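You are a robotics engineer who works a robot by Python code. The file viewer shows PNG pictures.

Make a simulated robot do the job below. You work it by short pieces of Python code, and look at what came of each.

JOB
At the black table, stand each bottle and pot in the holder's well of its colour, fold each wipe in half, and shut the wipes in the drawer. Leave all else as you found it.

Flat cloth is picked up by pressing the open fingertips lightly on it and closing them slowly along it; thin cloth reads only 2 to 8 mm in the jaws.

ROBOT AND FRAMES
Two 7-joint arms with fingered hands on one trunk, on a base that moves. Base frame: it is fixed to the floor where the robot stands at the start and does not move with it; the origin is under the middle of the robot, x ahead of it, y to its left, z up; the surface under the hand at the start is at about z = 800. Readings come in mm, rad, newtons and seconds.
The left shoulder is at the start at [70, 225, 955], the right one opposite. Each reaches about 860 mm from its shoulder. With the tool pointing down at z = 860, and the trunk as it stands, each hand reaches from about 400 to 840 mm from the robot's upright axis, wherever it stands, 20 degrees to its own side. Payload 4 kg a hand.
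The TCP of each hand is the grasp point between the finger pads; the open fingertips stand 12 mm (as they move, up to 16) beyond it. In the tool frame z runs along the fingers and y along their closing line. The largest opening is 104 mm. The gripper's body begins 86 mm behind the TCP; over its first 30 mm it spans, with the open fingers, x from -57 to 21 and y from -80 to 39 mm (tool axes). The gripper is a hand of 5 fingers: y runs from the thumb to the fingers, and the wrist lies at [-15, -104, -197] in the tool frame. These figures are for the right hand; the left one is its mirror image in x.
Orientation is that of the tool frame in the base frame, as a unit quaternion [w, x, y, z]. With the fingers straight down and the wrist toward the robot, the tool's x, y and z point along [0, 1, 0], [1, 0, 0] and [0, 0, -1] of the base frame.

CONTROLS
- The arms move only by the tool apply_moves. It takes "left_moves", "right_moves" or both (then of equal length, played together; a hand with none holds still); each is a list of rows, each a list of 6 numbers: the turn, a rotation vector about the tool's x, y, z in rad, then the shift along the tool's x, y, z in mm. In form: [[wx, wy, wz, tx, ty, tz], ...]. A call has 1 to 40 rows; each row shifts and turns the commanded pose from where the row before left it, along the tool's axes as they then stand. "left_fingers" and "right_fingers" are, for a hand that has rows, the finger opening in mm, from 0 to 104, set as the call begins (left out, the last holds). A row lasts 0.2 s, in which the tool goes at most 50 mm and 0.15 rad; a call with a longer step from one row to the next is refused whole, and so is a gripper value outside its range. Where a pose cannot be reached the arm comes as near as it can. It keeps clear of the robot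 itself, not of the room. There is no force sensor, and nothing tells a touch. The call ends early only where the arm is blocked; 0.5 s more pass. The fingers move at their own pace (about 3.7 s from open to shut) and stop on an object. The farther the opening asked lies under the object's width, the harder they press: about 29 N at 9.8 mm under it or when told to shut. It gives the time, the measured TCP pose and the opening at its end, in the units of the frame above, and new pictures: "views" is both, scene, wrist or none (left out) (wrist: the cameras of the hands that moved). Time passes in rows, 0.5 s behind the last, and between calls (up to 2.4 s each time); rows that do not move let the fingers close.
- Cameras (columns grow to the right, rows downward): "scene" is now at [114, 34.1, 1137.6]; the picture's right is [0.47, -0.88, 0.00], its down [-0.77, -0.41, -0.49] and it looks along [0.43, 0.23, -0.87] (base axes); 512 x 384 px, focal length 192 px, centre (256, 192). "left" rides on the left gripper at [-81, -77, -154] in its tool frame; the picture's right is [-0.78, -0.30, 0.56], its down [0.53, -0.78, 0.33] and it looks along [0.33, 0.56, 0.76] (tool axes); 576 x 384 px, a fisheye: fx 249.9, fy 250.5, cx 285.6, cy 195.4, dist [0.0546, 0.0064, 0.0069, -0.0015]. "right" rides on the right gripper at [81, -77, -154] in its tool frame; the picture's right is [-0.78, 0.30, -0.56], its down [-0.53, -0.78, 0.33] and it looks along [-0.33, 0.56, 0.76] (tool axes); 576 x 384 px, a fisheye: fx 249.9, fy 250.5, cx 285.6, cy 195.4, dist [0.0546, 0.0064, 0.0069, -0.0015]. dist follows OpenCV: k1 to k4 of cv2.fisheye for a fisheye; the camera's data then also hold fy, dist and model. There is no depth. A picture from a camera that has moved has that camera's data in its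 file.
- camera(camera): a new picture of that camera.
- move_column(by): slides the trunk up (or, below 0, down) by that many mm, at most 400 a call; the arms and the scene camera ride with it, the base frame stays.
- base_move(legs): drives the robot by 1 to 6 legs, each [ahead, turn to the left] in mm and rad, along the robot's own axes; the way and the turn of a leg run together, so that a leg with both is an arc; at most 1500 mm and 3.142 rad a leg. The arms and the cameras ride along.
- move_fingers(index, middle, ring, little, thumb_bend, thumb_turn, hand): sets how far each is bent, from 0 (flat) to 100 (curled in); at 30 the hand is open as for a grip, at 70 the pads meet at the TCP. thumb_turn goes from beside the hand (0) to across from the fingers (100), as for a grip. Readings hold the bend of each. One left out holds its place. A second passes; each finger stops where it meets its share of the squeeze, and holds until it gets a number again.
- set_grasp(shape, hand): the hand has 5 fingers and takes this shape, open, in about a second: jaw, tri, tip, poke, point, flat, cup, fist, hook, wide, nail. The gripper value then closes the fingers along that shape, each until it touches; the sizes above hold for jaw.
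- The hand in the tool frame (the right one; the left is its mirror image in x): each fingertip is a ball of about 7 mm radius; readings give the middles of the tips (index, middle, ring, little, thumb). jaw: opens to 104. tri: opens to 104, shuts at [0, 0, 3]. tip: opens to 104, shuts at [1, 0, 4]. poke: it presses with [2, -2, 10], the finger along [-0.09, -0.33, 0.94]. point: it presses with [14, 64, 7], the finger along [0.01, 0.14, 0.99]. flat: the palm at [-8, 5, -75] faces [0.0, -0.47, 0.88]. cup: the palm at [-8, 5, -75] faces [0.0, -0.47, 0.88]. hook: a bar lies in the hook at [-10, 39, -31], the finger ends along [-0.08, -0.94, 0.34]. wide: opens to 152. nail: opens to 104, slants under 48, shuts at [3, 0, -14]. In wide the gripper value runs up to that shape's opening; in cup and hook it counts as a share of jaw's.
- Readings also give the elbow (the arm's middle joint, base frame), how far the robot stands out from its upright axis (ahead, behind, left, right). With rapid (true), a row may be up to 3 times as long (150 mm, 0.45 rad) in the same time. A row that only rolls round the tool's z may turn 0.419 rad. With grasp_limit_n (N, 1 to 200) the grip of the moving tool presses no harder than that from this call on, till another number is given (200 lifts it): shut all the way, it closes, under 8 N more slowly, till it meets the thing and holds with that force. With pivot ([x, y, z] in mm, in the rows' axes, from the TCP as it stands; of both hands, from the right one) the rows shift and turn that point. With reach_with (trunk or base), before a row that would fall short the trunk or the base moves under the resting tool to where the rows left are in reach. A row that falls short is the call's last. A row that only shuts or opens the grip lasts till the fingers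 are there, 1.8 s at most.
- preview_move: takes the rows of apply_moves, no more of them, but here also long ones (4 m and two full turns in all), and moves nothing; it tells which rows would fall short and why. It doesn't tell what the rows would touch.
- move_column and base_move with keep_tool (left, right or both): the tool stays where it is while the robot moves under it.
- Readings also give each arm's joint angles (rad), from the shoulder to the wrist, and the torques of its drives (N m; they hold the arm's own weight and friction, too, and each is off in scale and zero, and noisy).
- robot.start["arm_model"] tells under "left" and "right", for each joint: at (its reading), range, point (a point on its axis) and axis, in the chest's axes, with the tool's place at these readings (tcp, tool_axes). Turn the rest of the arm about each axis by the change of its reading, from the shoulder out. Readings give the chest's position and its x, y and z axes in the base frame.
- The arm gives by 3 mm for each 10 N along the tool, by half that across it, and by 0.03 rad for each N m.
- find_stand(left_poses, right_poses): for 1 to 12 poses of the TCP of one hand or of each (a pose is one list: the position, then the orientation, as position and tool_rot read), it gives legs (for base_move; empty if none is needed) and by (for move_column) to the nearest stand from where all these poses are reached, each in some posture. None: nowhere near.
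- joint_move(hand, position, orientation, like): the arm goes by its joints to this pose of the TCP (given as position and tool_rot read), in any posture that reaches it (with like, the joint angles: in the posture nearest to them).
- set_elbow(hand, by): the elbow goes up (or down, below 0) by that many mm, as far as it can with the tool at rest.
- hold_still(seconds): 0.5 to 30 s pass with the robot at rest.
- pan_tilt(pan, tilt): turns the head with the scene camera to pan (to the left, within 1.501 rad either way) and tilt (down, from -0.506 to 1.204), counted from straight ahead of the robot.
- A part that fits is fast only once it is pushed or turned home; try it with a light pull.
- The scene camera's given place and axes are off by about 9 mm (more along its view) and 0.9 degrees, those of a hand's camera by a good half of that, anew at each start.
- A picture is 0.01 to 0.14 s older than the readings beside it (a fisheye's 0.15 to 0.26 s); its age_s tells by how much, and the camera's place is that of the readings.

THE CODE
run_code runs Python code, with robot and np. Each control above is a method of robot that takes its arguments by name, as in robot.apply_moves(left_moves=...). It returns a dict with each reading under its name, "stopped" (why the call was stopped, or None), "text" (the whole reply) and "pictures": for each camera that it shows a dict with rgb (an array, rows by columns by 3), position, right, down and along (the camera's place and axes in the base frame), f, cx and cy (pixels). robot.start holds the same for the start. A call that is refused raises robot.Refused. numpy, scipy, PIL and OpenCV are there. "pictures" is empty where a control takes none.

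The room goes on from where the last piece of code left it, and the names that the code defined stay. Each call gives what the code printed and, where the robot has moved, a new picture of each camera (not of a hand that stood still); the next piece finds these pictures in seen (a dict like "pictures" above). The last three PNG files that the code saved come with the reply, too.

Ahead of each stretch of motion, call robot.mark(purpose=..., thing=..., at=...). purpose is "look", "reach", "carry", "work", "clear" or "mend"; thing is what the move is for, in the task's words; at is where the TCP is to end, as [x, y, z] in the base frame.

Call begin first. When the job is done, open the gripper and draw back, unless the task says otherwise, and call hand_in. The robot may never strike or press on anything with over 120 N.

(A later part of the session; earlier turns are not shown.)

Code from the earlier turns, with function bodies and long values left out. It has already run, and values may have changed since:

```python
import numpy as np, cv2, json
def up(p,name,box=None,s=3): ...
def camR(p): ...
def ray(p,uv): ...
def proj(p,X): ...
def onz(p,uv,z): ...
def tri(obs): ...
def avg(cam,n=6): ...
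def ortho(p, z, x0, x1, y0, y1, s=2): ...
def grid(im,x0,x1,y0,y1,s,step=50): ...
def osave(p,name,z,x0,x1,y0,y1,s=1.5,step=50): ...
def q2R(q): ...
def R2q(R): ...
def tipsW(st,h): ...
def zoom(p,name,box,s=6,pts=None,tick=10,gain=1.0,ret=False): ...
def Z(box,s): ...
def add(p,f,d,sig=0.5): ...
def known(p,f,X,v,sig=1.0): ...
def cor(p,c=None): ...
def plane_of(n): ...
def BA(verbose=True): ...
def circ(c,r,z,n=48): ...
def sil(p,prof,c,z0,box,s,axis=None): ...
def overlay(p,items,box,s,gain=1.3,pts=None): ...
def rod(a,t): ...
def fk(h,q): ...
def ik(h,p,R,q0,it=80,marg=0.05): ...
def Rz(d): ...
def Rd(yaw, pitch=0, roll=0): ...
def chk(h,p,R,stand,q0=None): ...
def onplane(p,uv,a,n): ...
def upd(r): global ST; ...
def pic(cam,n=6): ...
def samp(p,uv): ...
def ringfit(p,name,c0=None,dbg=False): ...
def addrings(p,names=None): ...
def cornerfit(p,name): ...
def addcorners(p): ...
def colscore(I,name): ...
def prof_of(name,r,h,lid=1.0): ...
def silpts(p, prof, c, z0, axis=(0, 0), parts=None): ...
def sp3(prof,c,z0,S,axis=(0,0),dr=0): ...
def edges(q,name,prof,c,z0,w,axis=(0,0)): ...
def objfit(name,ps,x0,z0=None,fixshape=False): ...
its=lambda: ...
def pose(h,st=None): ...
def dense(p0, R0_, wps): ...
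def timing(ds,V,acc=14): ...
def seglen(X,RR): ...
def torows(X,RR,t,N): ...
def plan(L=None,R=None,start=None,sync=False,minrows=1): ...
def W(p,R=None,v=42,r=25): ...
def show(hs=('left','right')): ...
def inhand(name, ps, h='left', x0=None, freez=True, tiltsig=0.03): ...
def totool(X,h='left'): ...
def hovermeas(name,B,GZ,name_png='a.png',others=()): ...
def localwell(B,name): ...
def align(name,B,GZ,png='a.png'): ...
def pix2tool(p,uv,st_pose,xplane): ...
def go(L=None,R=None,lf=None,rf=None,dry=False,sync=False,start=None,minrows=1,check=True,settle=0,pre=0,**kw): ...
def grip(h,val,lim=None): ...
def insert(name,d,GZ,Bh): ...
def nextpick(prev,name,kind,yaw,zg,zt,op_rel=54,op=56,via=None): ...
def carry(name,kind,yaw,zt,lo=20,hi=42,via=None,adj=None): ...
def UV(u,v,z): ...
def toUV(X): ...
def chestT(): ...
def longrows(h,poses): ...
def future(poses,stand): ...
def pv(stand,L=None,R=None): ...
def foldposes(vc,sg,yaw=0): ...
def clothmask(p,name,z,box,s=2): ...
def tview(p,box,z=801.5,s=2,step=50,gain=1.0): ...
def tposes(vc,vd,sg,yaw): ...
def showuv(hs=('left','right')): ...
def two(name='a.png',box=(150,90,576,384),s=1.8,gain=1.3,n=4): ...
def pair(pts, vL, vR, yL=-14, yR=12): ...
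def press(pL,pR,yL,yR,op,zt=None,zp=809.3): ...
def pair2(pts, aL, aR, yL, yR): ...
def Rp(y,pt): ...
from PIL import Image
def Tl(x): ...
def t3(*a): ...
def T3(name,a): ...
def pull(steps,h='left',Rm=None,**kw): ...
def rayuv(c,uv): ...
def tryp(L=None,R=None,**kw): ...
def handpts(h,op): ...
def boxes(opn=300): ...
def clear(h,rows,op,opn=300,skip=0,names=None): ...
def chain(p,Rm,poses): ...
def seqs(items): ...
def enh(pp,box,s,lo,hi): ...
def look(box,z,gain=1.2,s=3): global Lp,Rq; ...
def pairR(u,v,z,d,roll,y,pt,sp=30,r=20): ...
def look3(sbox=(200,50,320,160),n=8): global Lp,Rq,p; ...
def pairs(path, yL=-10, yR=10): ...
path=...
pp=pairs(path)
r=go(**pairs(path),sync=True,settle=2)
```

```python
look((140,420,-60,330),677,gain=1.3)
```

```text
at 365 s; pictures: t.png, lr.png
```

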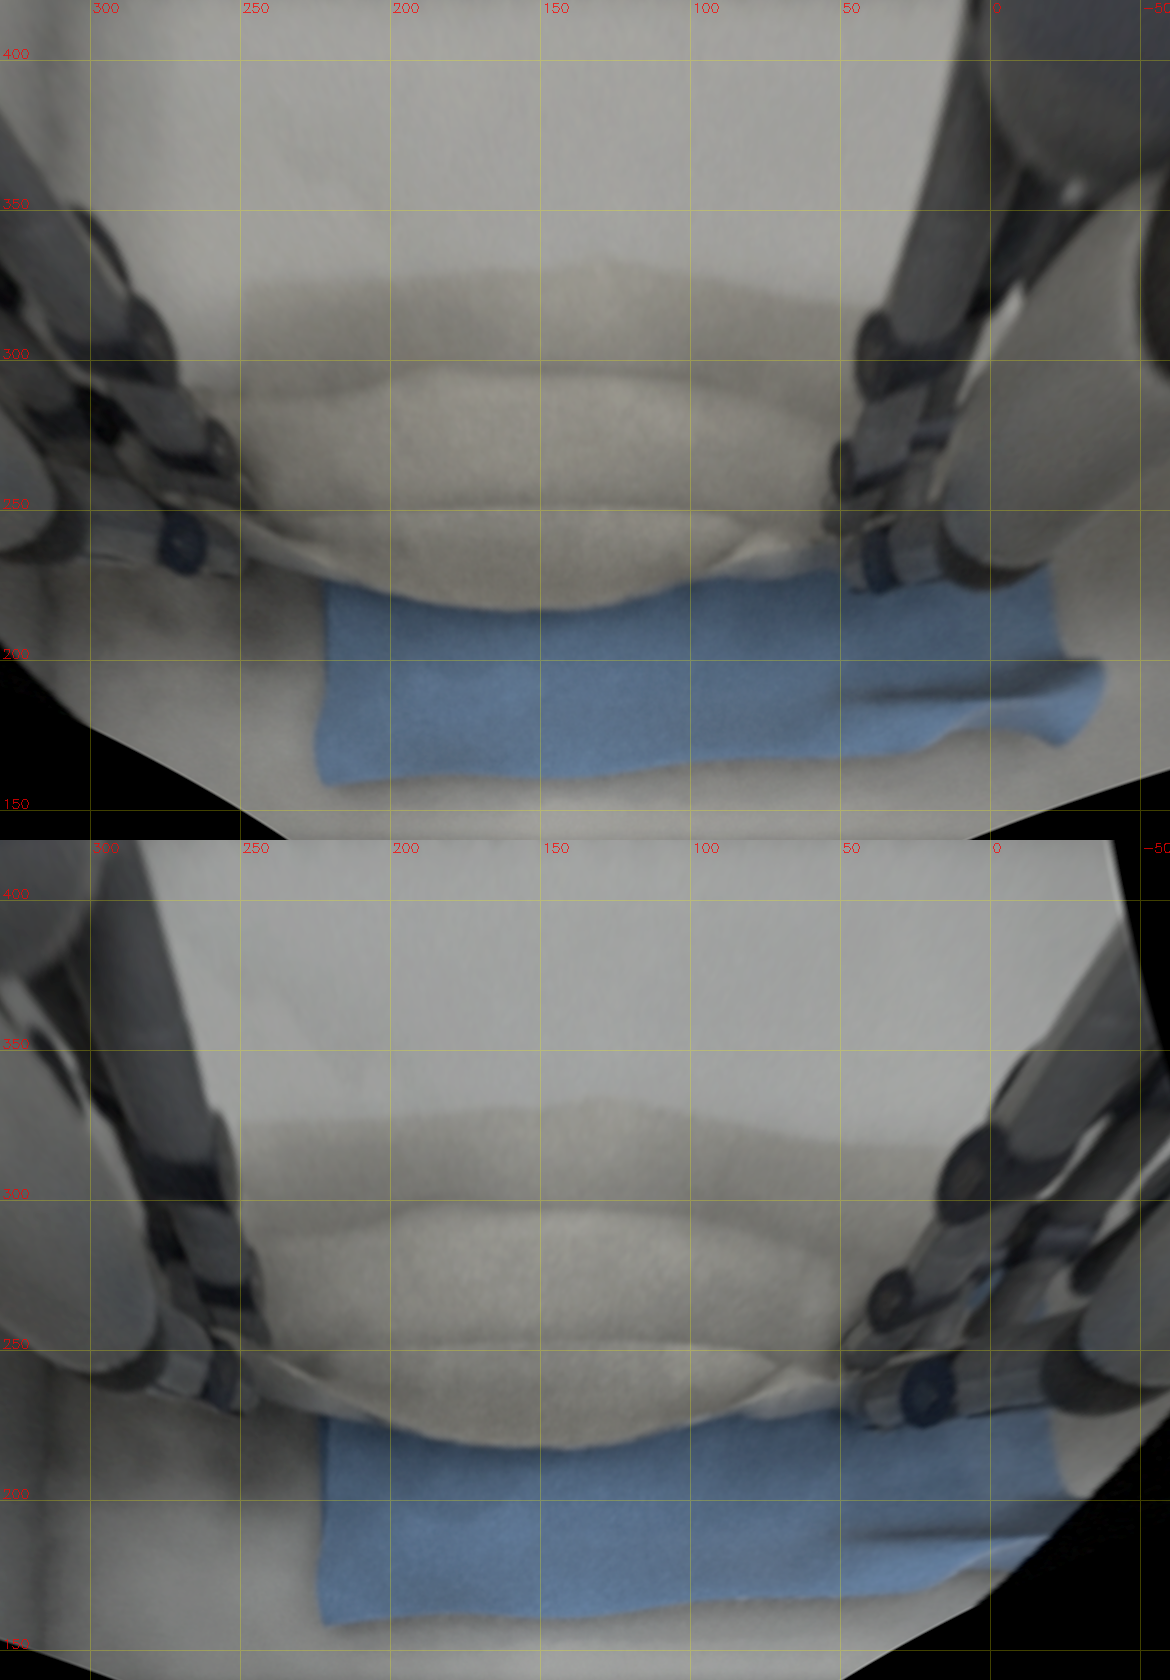

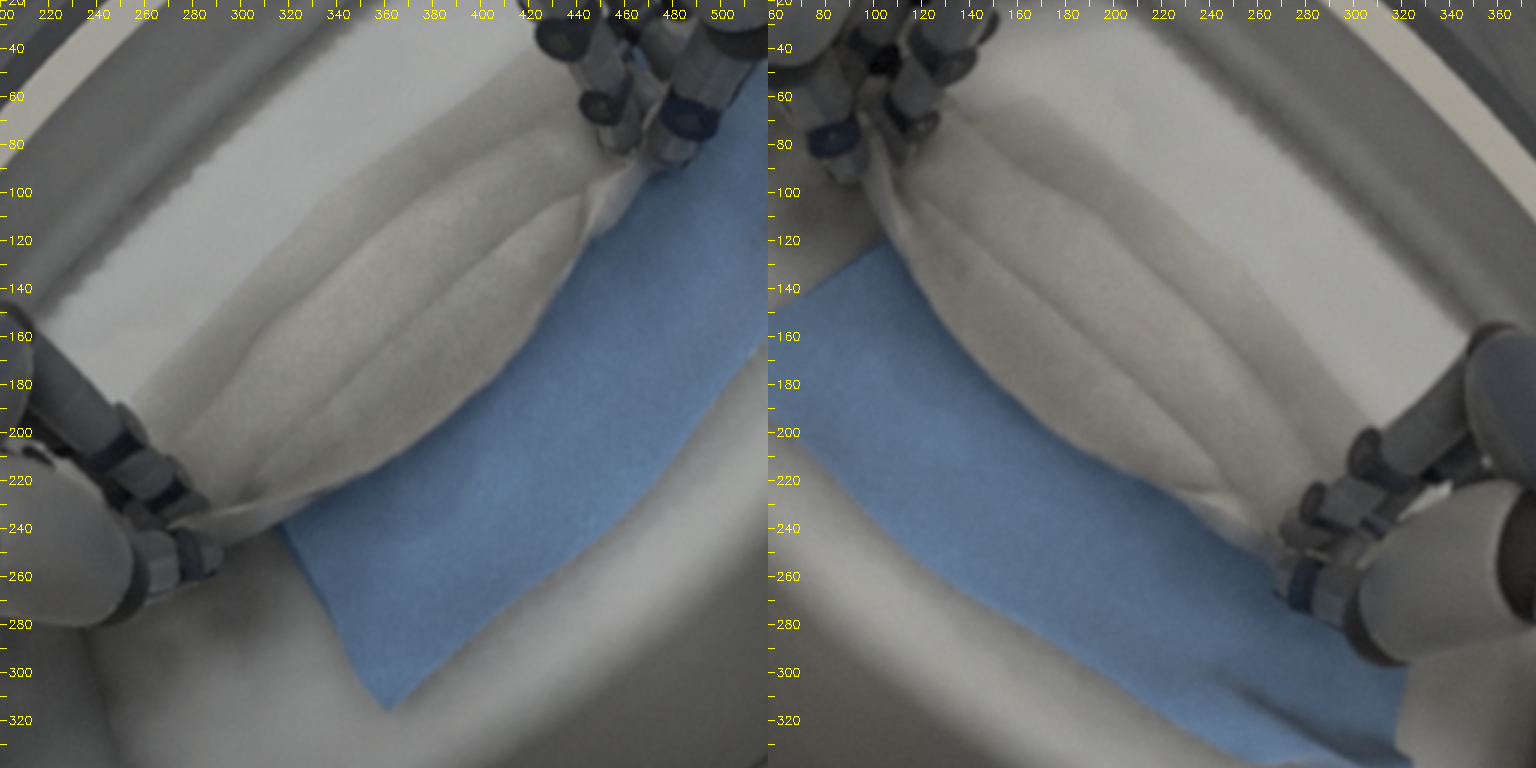

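```python
Lp=pic('left',12); Rq=pic('right',12); p=pic('scene',12)
a=enh(Lp,(230,20,500,270),5,50,150); b=enh(Rq,(76,20,346,270),5,50,150)
Image.fromarray(a).save('a.png'); Image.fromarray(b).save('b.png')
Image.fromarray(enh(p,(220,175,290,235),16,80,200)).save('c.png')
```

```text
at 365 s; pictures: a.png, b.png, c.png
```

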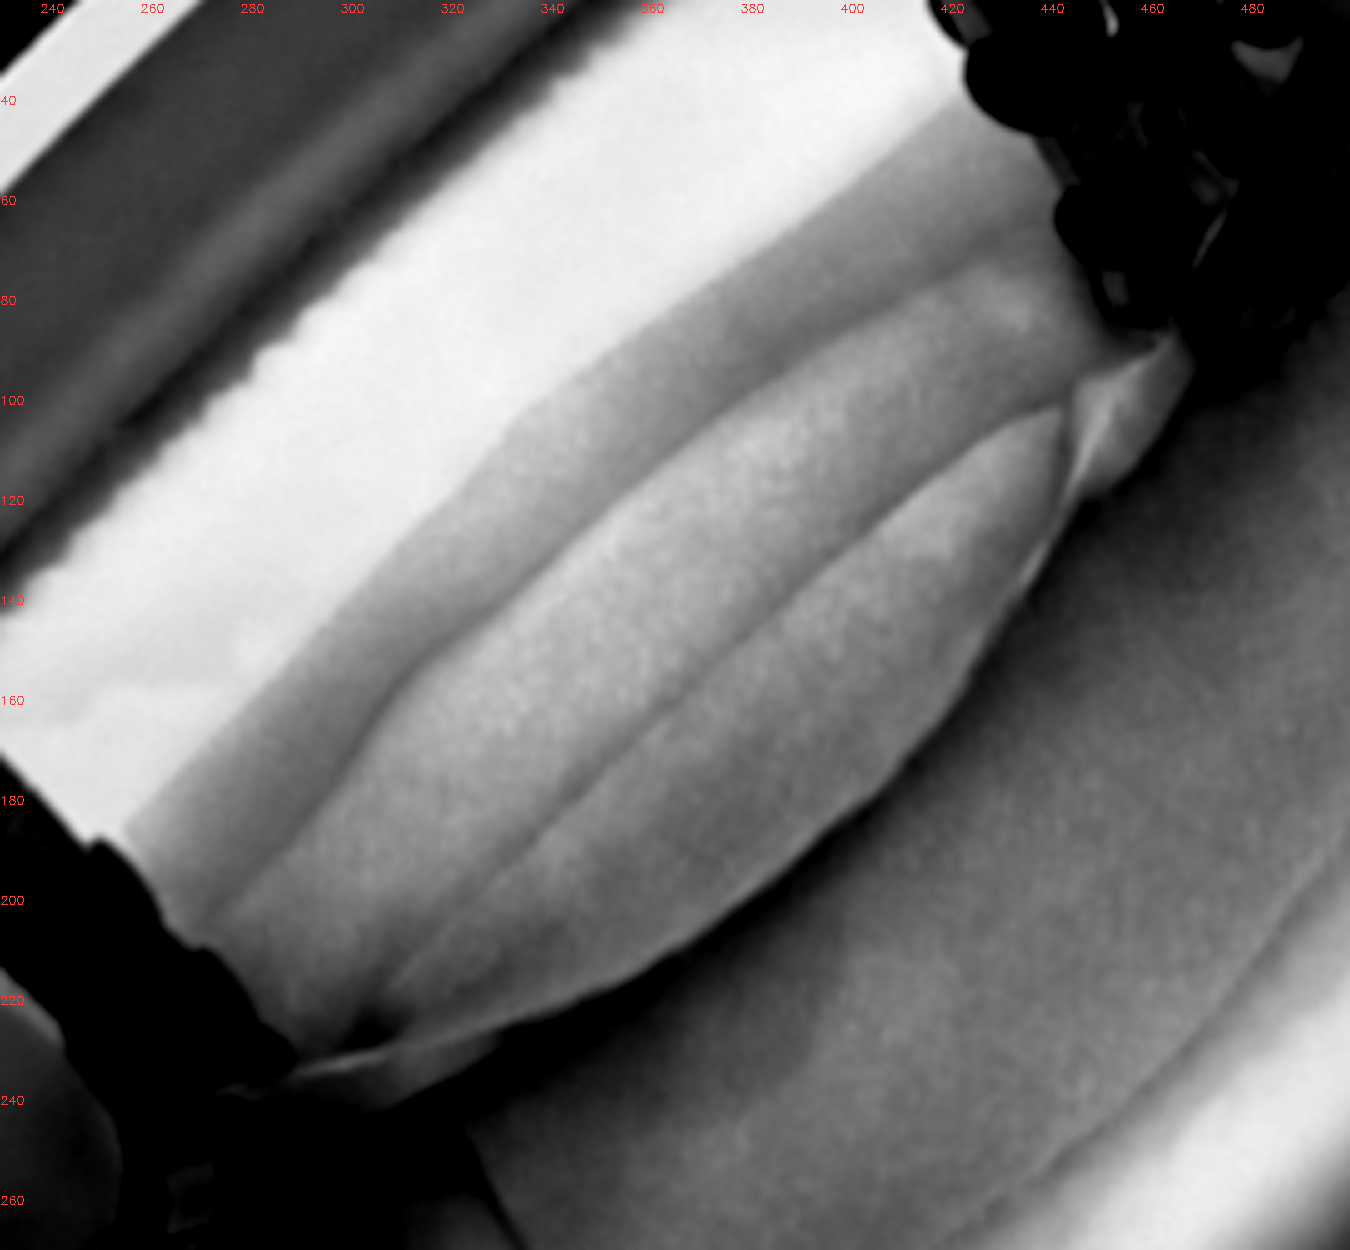

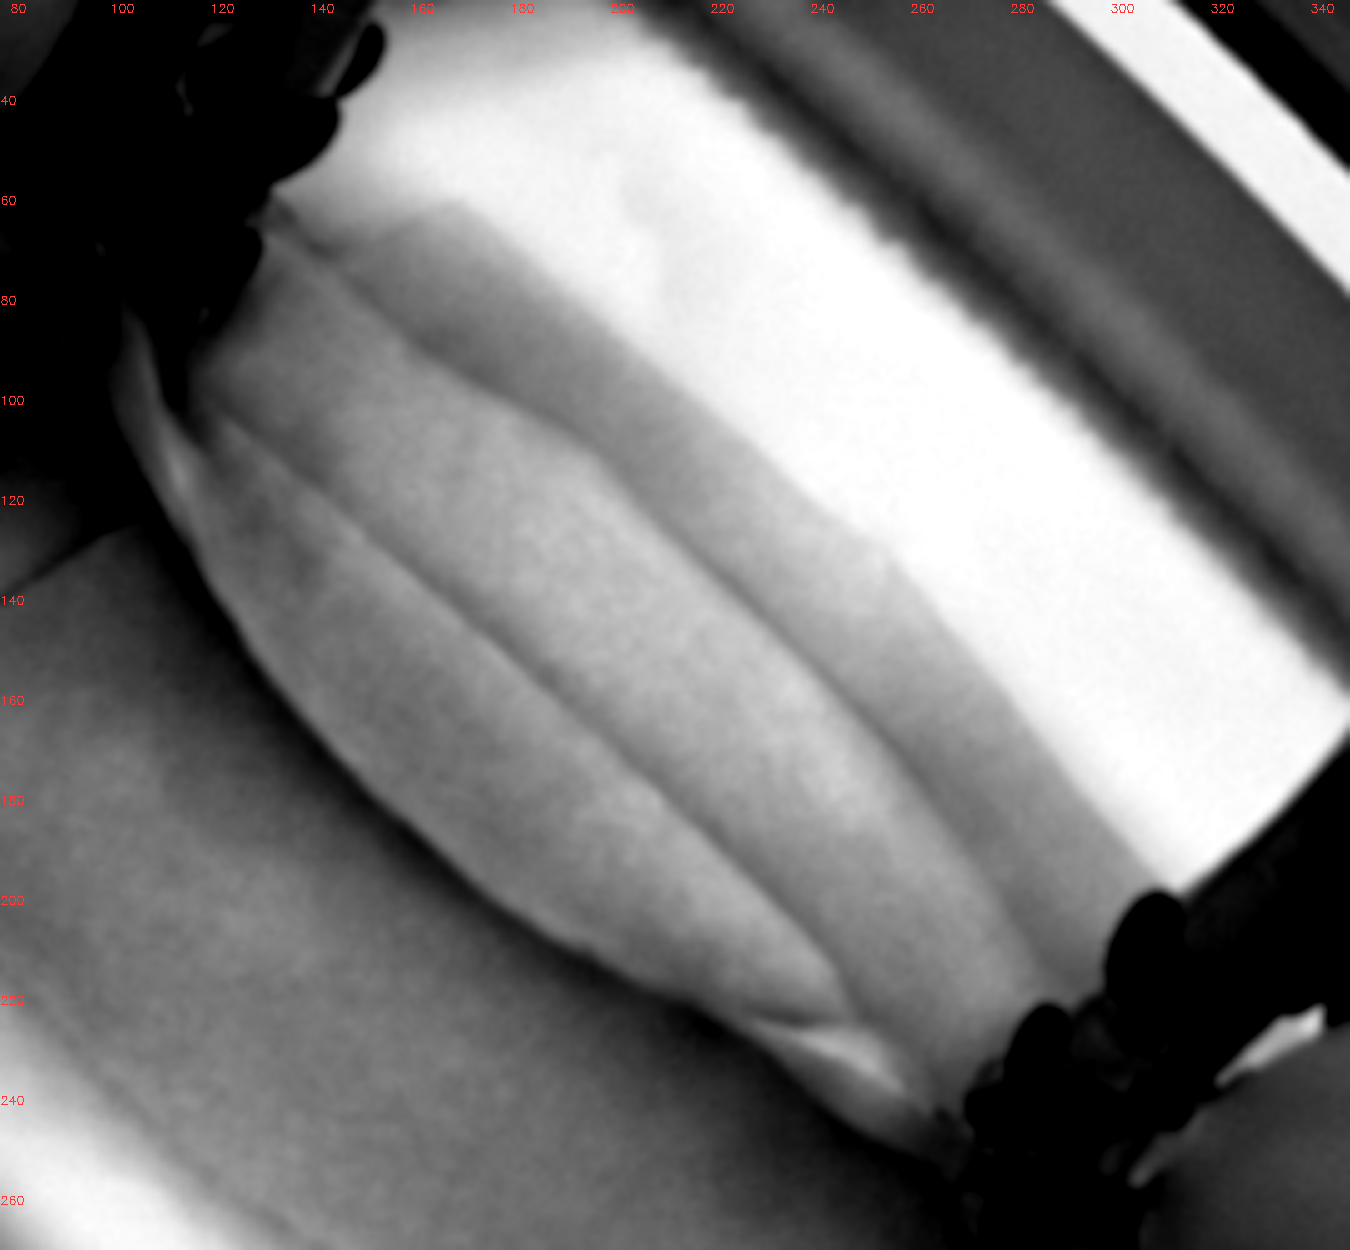

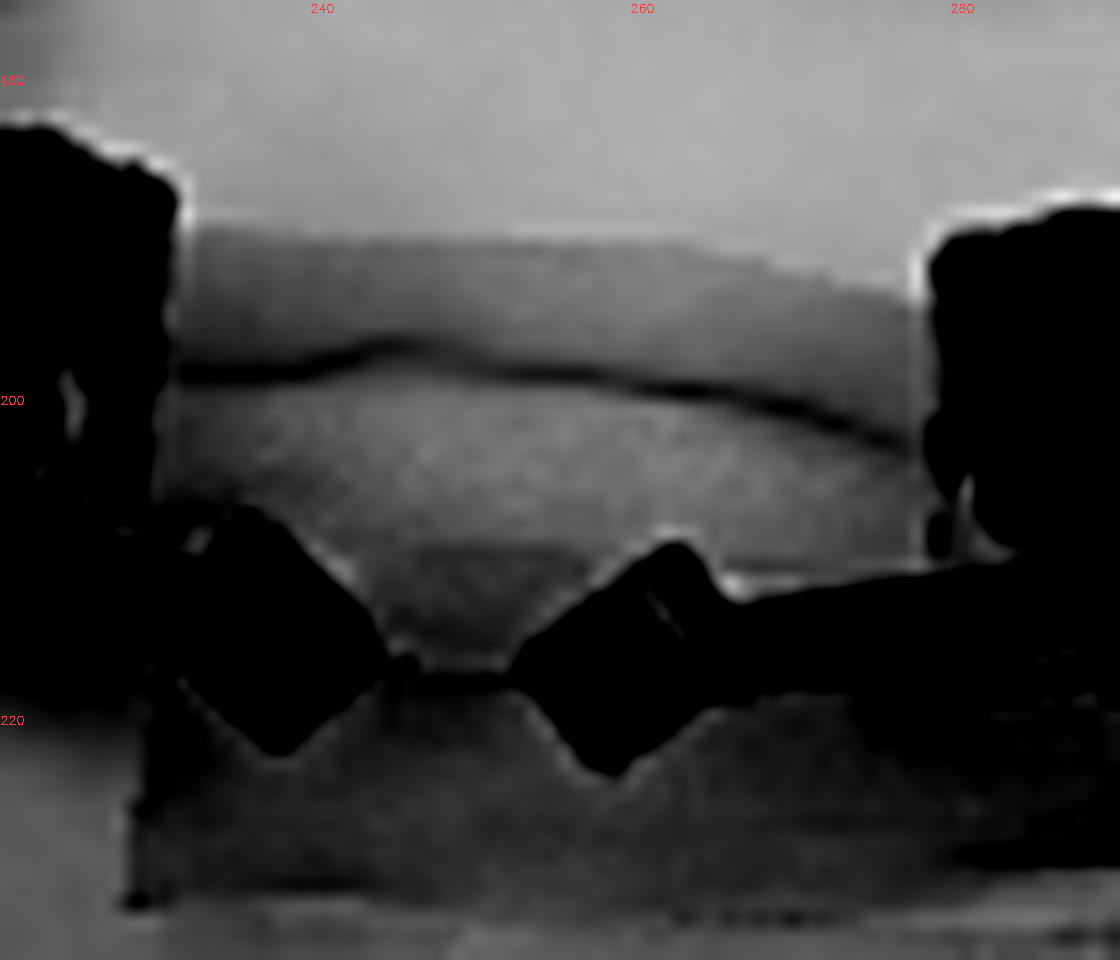

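```python
path=[(200,242,201,51,698,5,9,0)]
pp=pairs(path); print(tryp(pp['L'],pp['R'],sync=True))
pl=plan(pp['L'],pp['R'],None,True,1)
for h in pl: print(clear(h,pl[h][0],0))
robot.mark(purpose="carry",thing="white wipe",at=UV(200,242,698).tolist())
r=go(**pp,sync=True,settle=2); showuv()
look((130,380,-60,330),679,gain=1.3)
```

```text
(5, 'every row is in reach')
{'front': (25.7, 4, [-0.0, -60.0, -100.0]), 'sideL': (31.2, 4, [38.0, -45.0, -105.0]), 'floor': (13.3, 4, [-0.0, -8.0, 3.0])}
{'front': (26.5, 4, [0.0, -60.0, -100.0]), 'floor': (13.3, 4, [0.0, -8.0, 3.0])}
left [166.8 266.5 698.2] yaw/pitch/roll [-2.4  4.9  0.8] open 0.0 elbow [-4.0, 568.0, 1001.0] q [1.37, 0.88, -2.05, 2.33, 0.23, -1.22, 1.68]
right [192.9  77.1 697.8] yaw/pitch/roll [17.5  4.7 -1. ] open 0.0 elbow [153.0, -268.0, 937.0] q [1.17, 0.55, -1.8, 2.21, -2.84, 1.48, -1.5]
t 366.2 base [-229.5, 71.3, 0.132] chest z 1054.9
left uv [200.2 242.4 698.2] ypr [-9.9  4.9  0.8] open 0.0 tips z [692.7 695.9 697.3 710.6 693.1] tq [11.34, 1.23, 5.26, 2.81, -0.85, -0.19, 0.04]
right uv [201.3  51.3 697.8] ypr [10.   4.7 -1. ] open 0.0 tips z [695.1 692.5 698.7 710.7 693.4] tq [12.7, 0.29, 5.06, 3.22, -0.64, 0.02, 0.1]
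at 366 s; pictures: scene, right, left, t.png, lr.png
```

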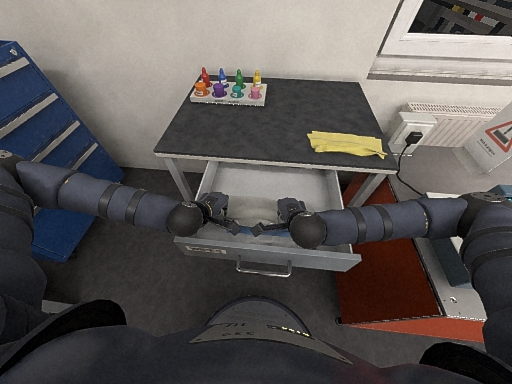

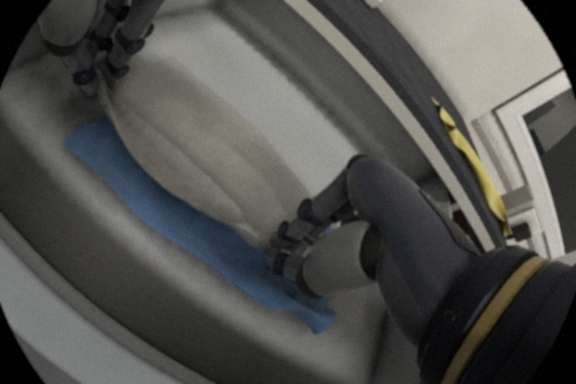

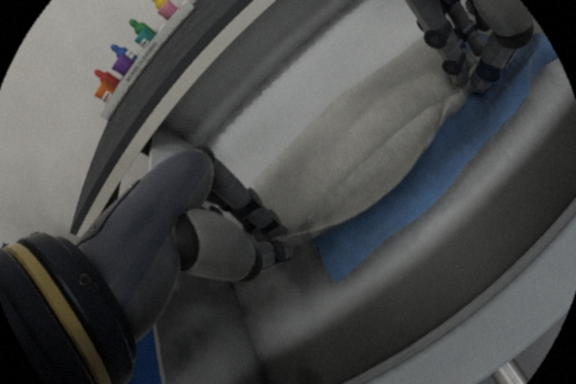

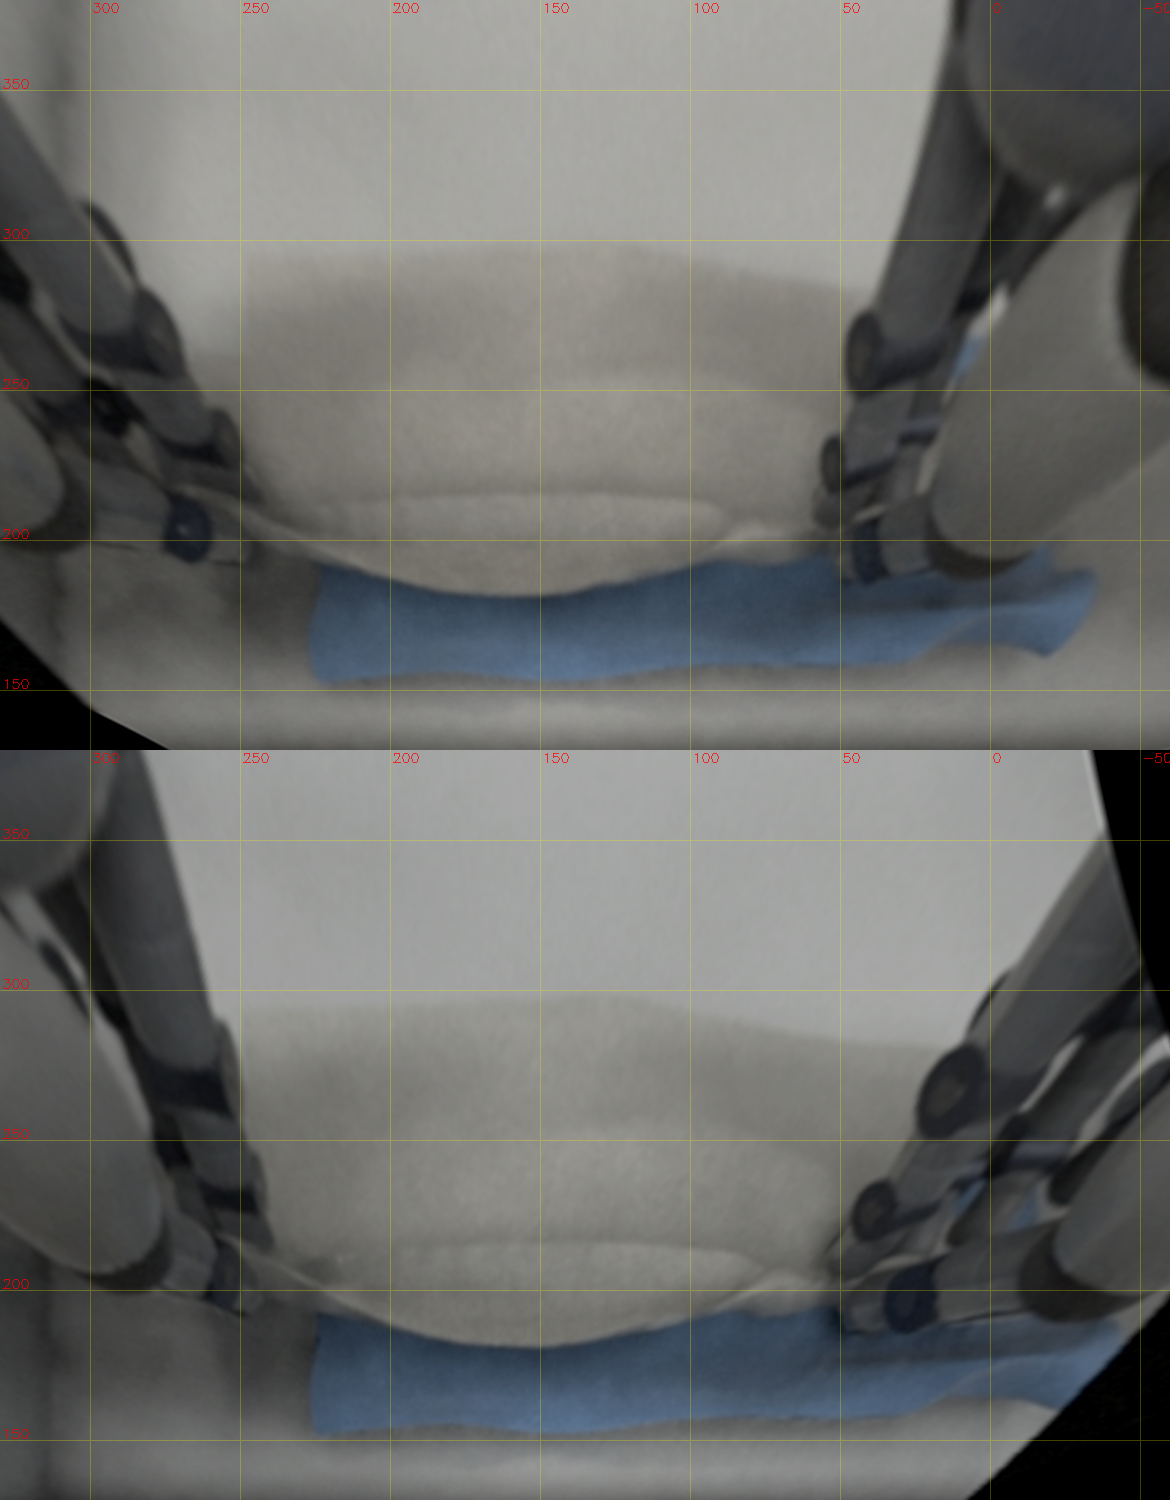

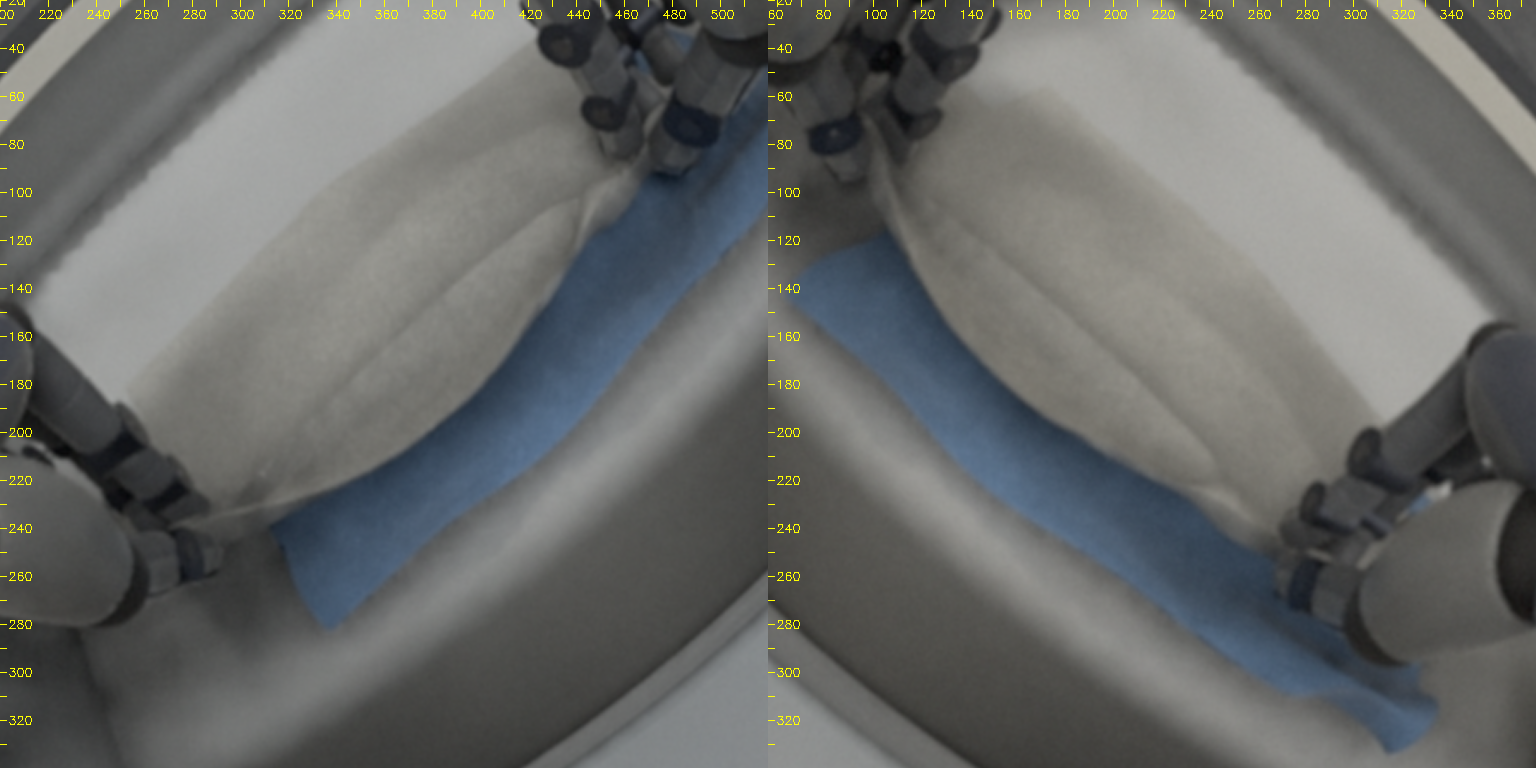

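```python
path=[(200,242,201,51,716,5,5,8),(222,242,223,51,740,5,9,0)]
pp=pairs(path); print(tryp(pp['L'],pp['R'],sync=True))
robot.mark(purpose="clear",thing="white wipe",at=UV(222,242,740).tolist())
r=go(**pp,sync=True,settle=2,pre=2,lf=44,rf=44); showuv()
look((130,380,-60,330),680,gain=1.3)
Lp=pic('left',12); Rq=pic('right',12)
a=enh(Lp,(220,50,500,330),4,40,140); b=enh(Rq,(76,50,356,330),4,40,140)
Image.fromarray(np.hstack([a,b])).save('a.png')
```

```text
(8, 'every row is in reach')
left [188.3 268.5 740.2] yaw/pitch/roll [-2.4  4.9  0.8] open 44.3 elbow [-2.0, 571.0, 1029.0] q [1.49, 0.89, -2.0, 2.34, 0.41, -1.21, 1.61]
right [214.4  80.  740.2] yaw/pitch/roll [17.5  5.2 -0.5] open 42.5 elbow [160.0, -272.0, 963.0] q [1.26, 0.57, -1.73, 2.22, -2.72, 1.48, -1.56]
t 369.6 base [-229.5, 71.3, 0.132] chest z 1054.9
left uv [221.7 241.6 740.2] ypr [-9.9  4.9  0.8] open 44.3 tips z [738.4 738.8 743.7 755.9 735. ] tq [11.65, 0.82, 6.03, 1.87, -0.98, 0.0, 0.04]
right uv [223.   51.3 740.2] ypr [10.   5.2 -0.5] open 42.5 tips z [738.5 738.8 741.9 755.9 734.9] tq [13.06, 0.64, 5.55, 2.78, -0.95, 0.03, 0.2]
at 370 s; pictures: scene, right, left, t.png, lr.png
```

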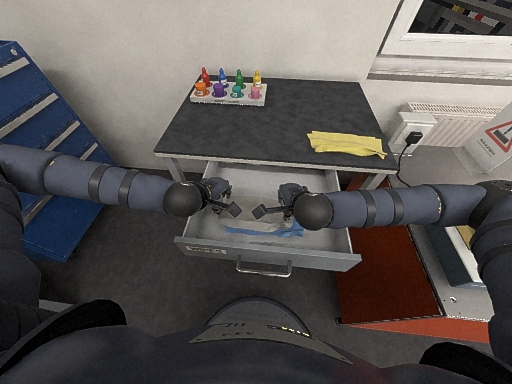

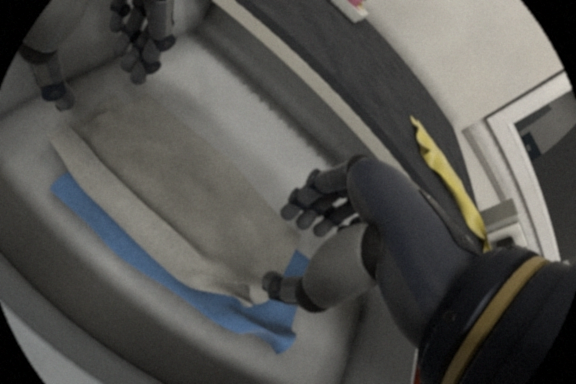

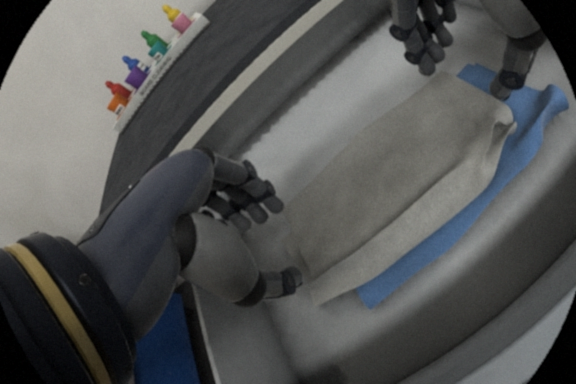

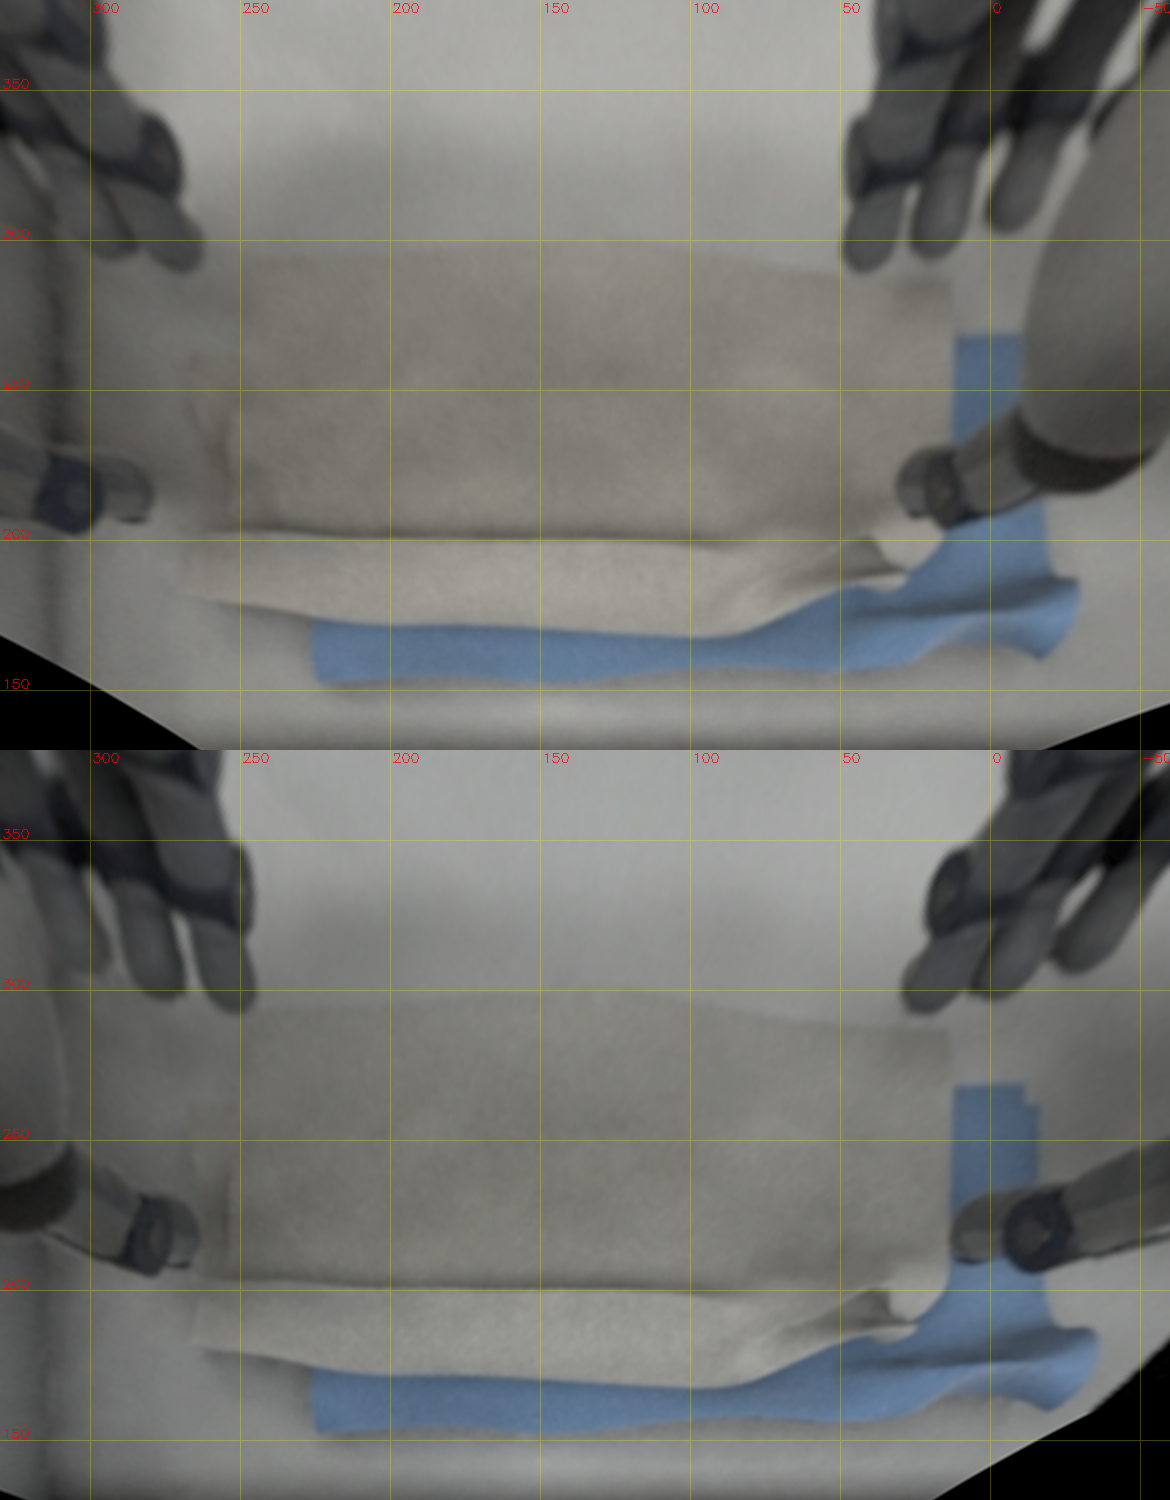

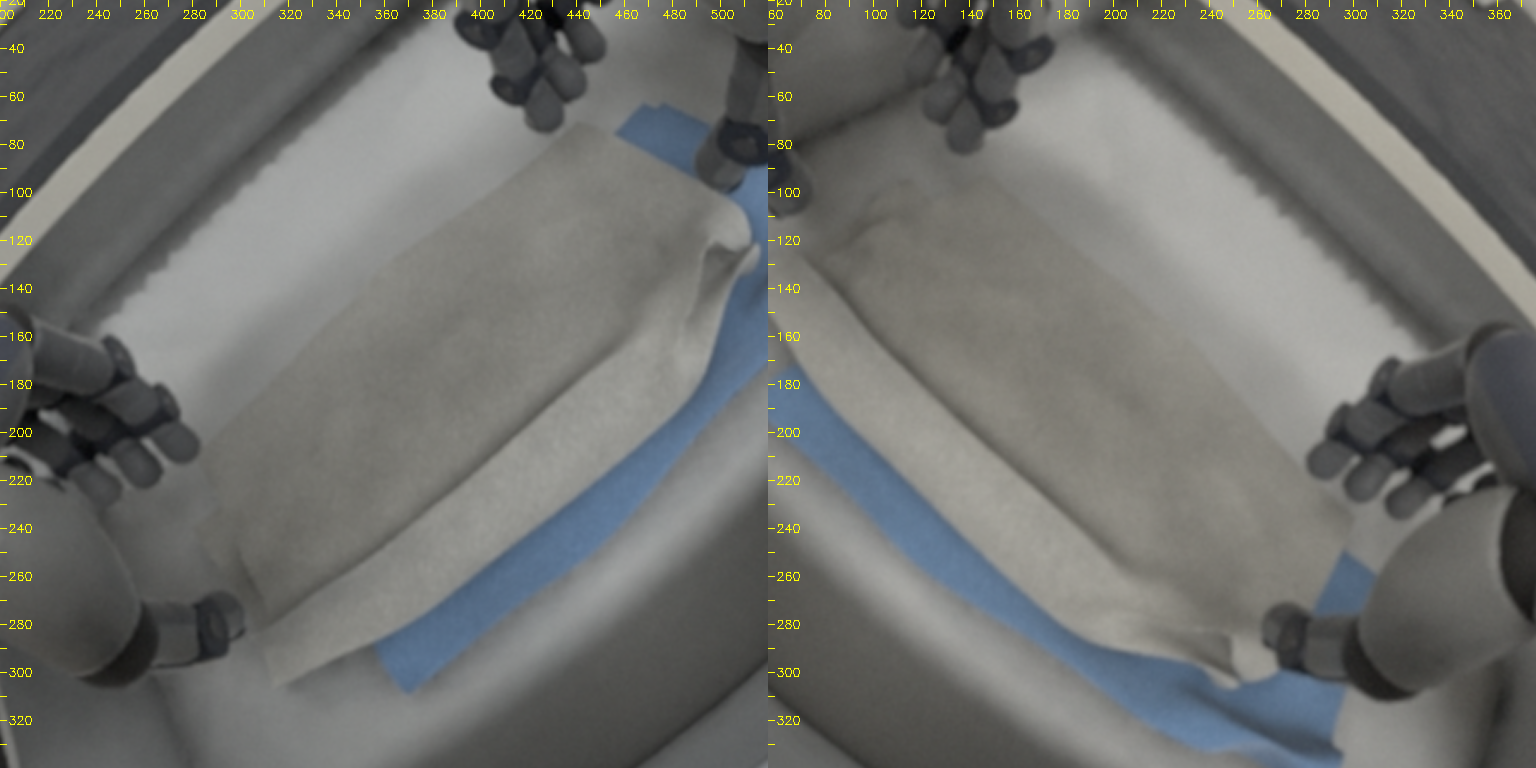

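```python
a=enh(Lp,(260,190,400,330),8,60,135); b=enh(Rq,(40,70,180,210),8,55,135)
Image.fromarray(np.hstack([a,b])).save('a.png')
a=enh(Lp,(420,60,550,200),8,50,150); b=enh(Rq,(170,210,310,350),8,50,150)
Image.fromarray(np.hstack([a,b])).save('b.png')
p=pic('scene',12); zoom(p,'s.png',(200,180,320,250),s=10,gain=1.1)
```

```text
at 370 s; pictures: s.png
```

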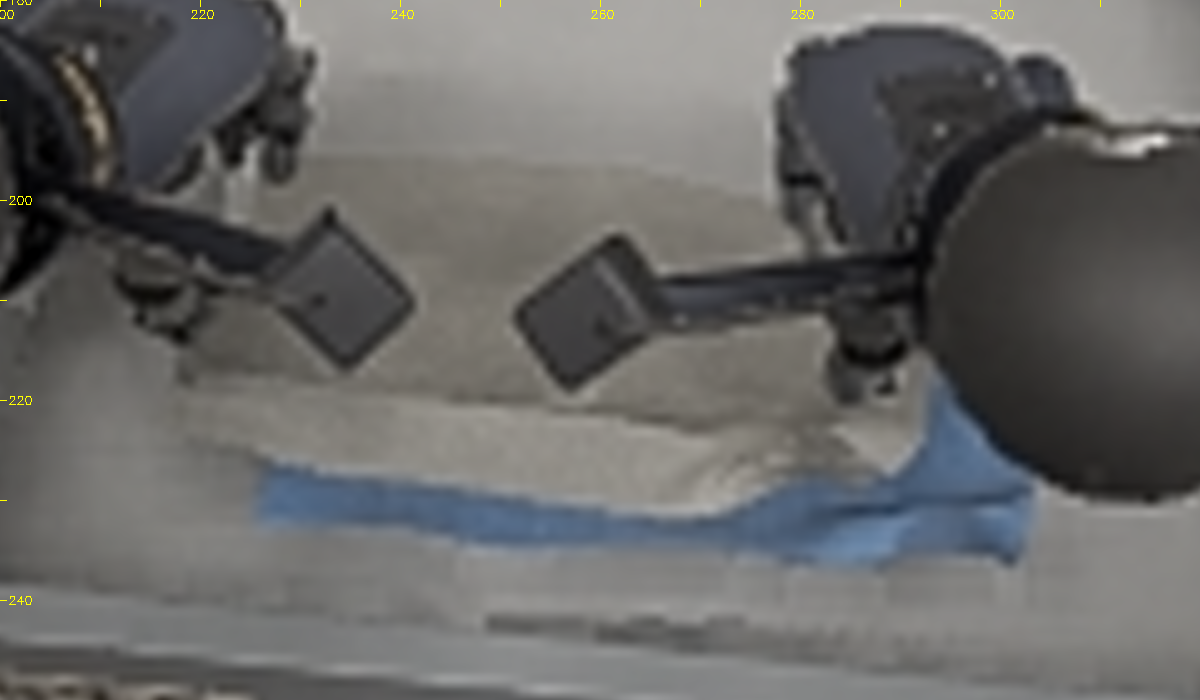

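View a.png

```text
The path a.png is not an absolute path, it should start with `/`. Maybe you meant /a.png?
```

```python
import os; print(os.getcwd())
a=enh(Lp,(260,190,400,330),6,60,135); b=enh(Rq,(40,70,180,210),6,55,135)
Image.fromarray(np.hstack([a,b])).save('e1.png')
a=enh(Lp,(410,60,550,200),6,50,150); b=enh(Rq,(170,210,310,350),6,50,150)
Image.fromarray(np.hstack([a,b])).save('e2.png')
```

```text
/workdir/runs/start0
at 370 s; pictures: e1.png, e2.png
```

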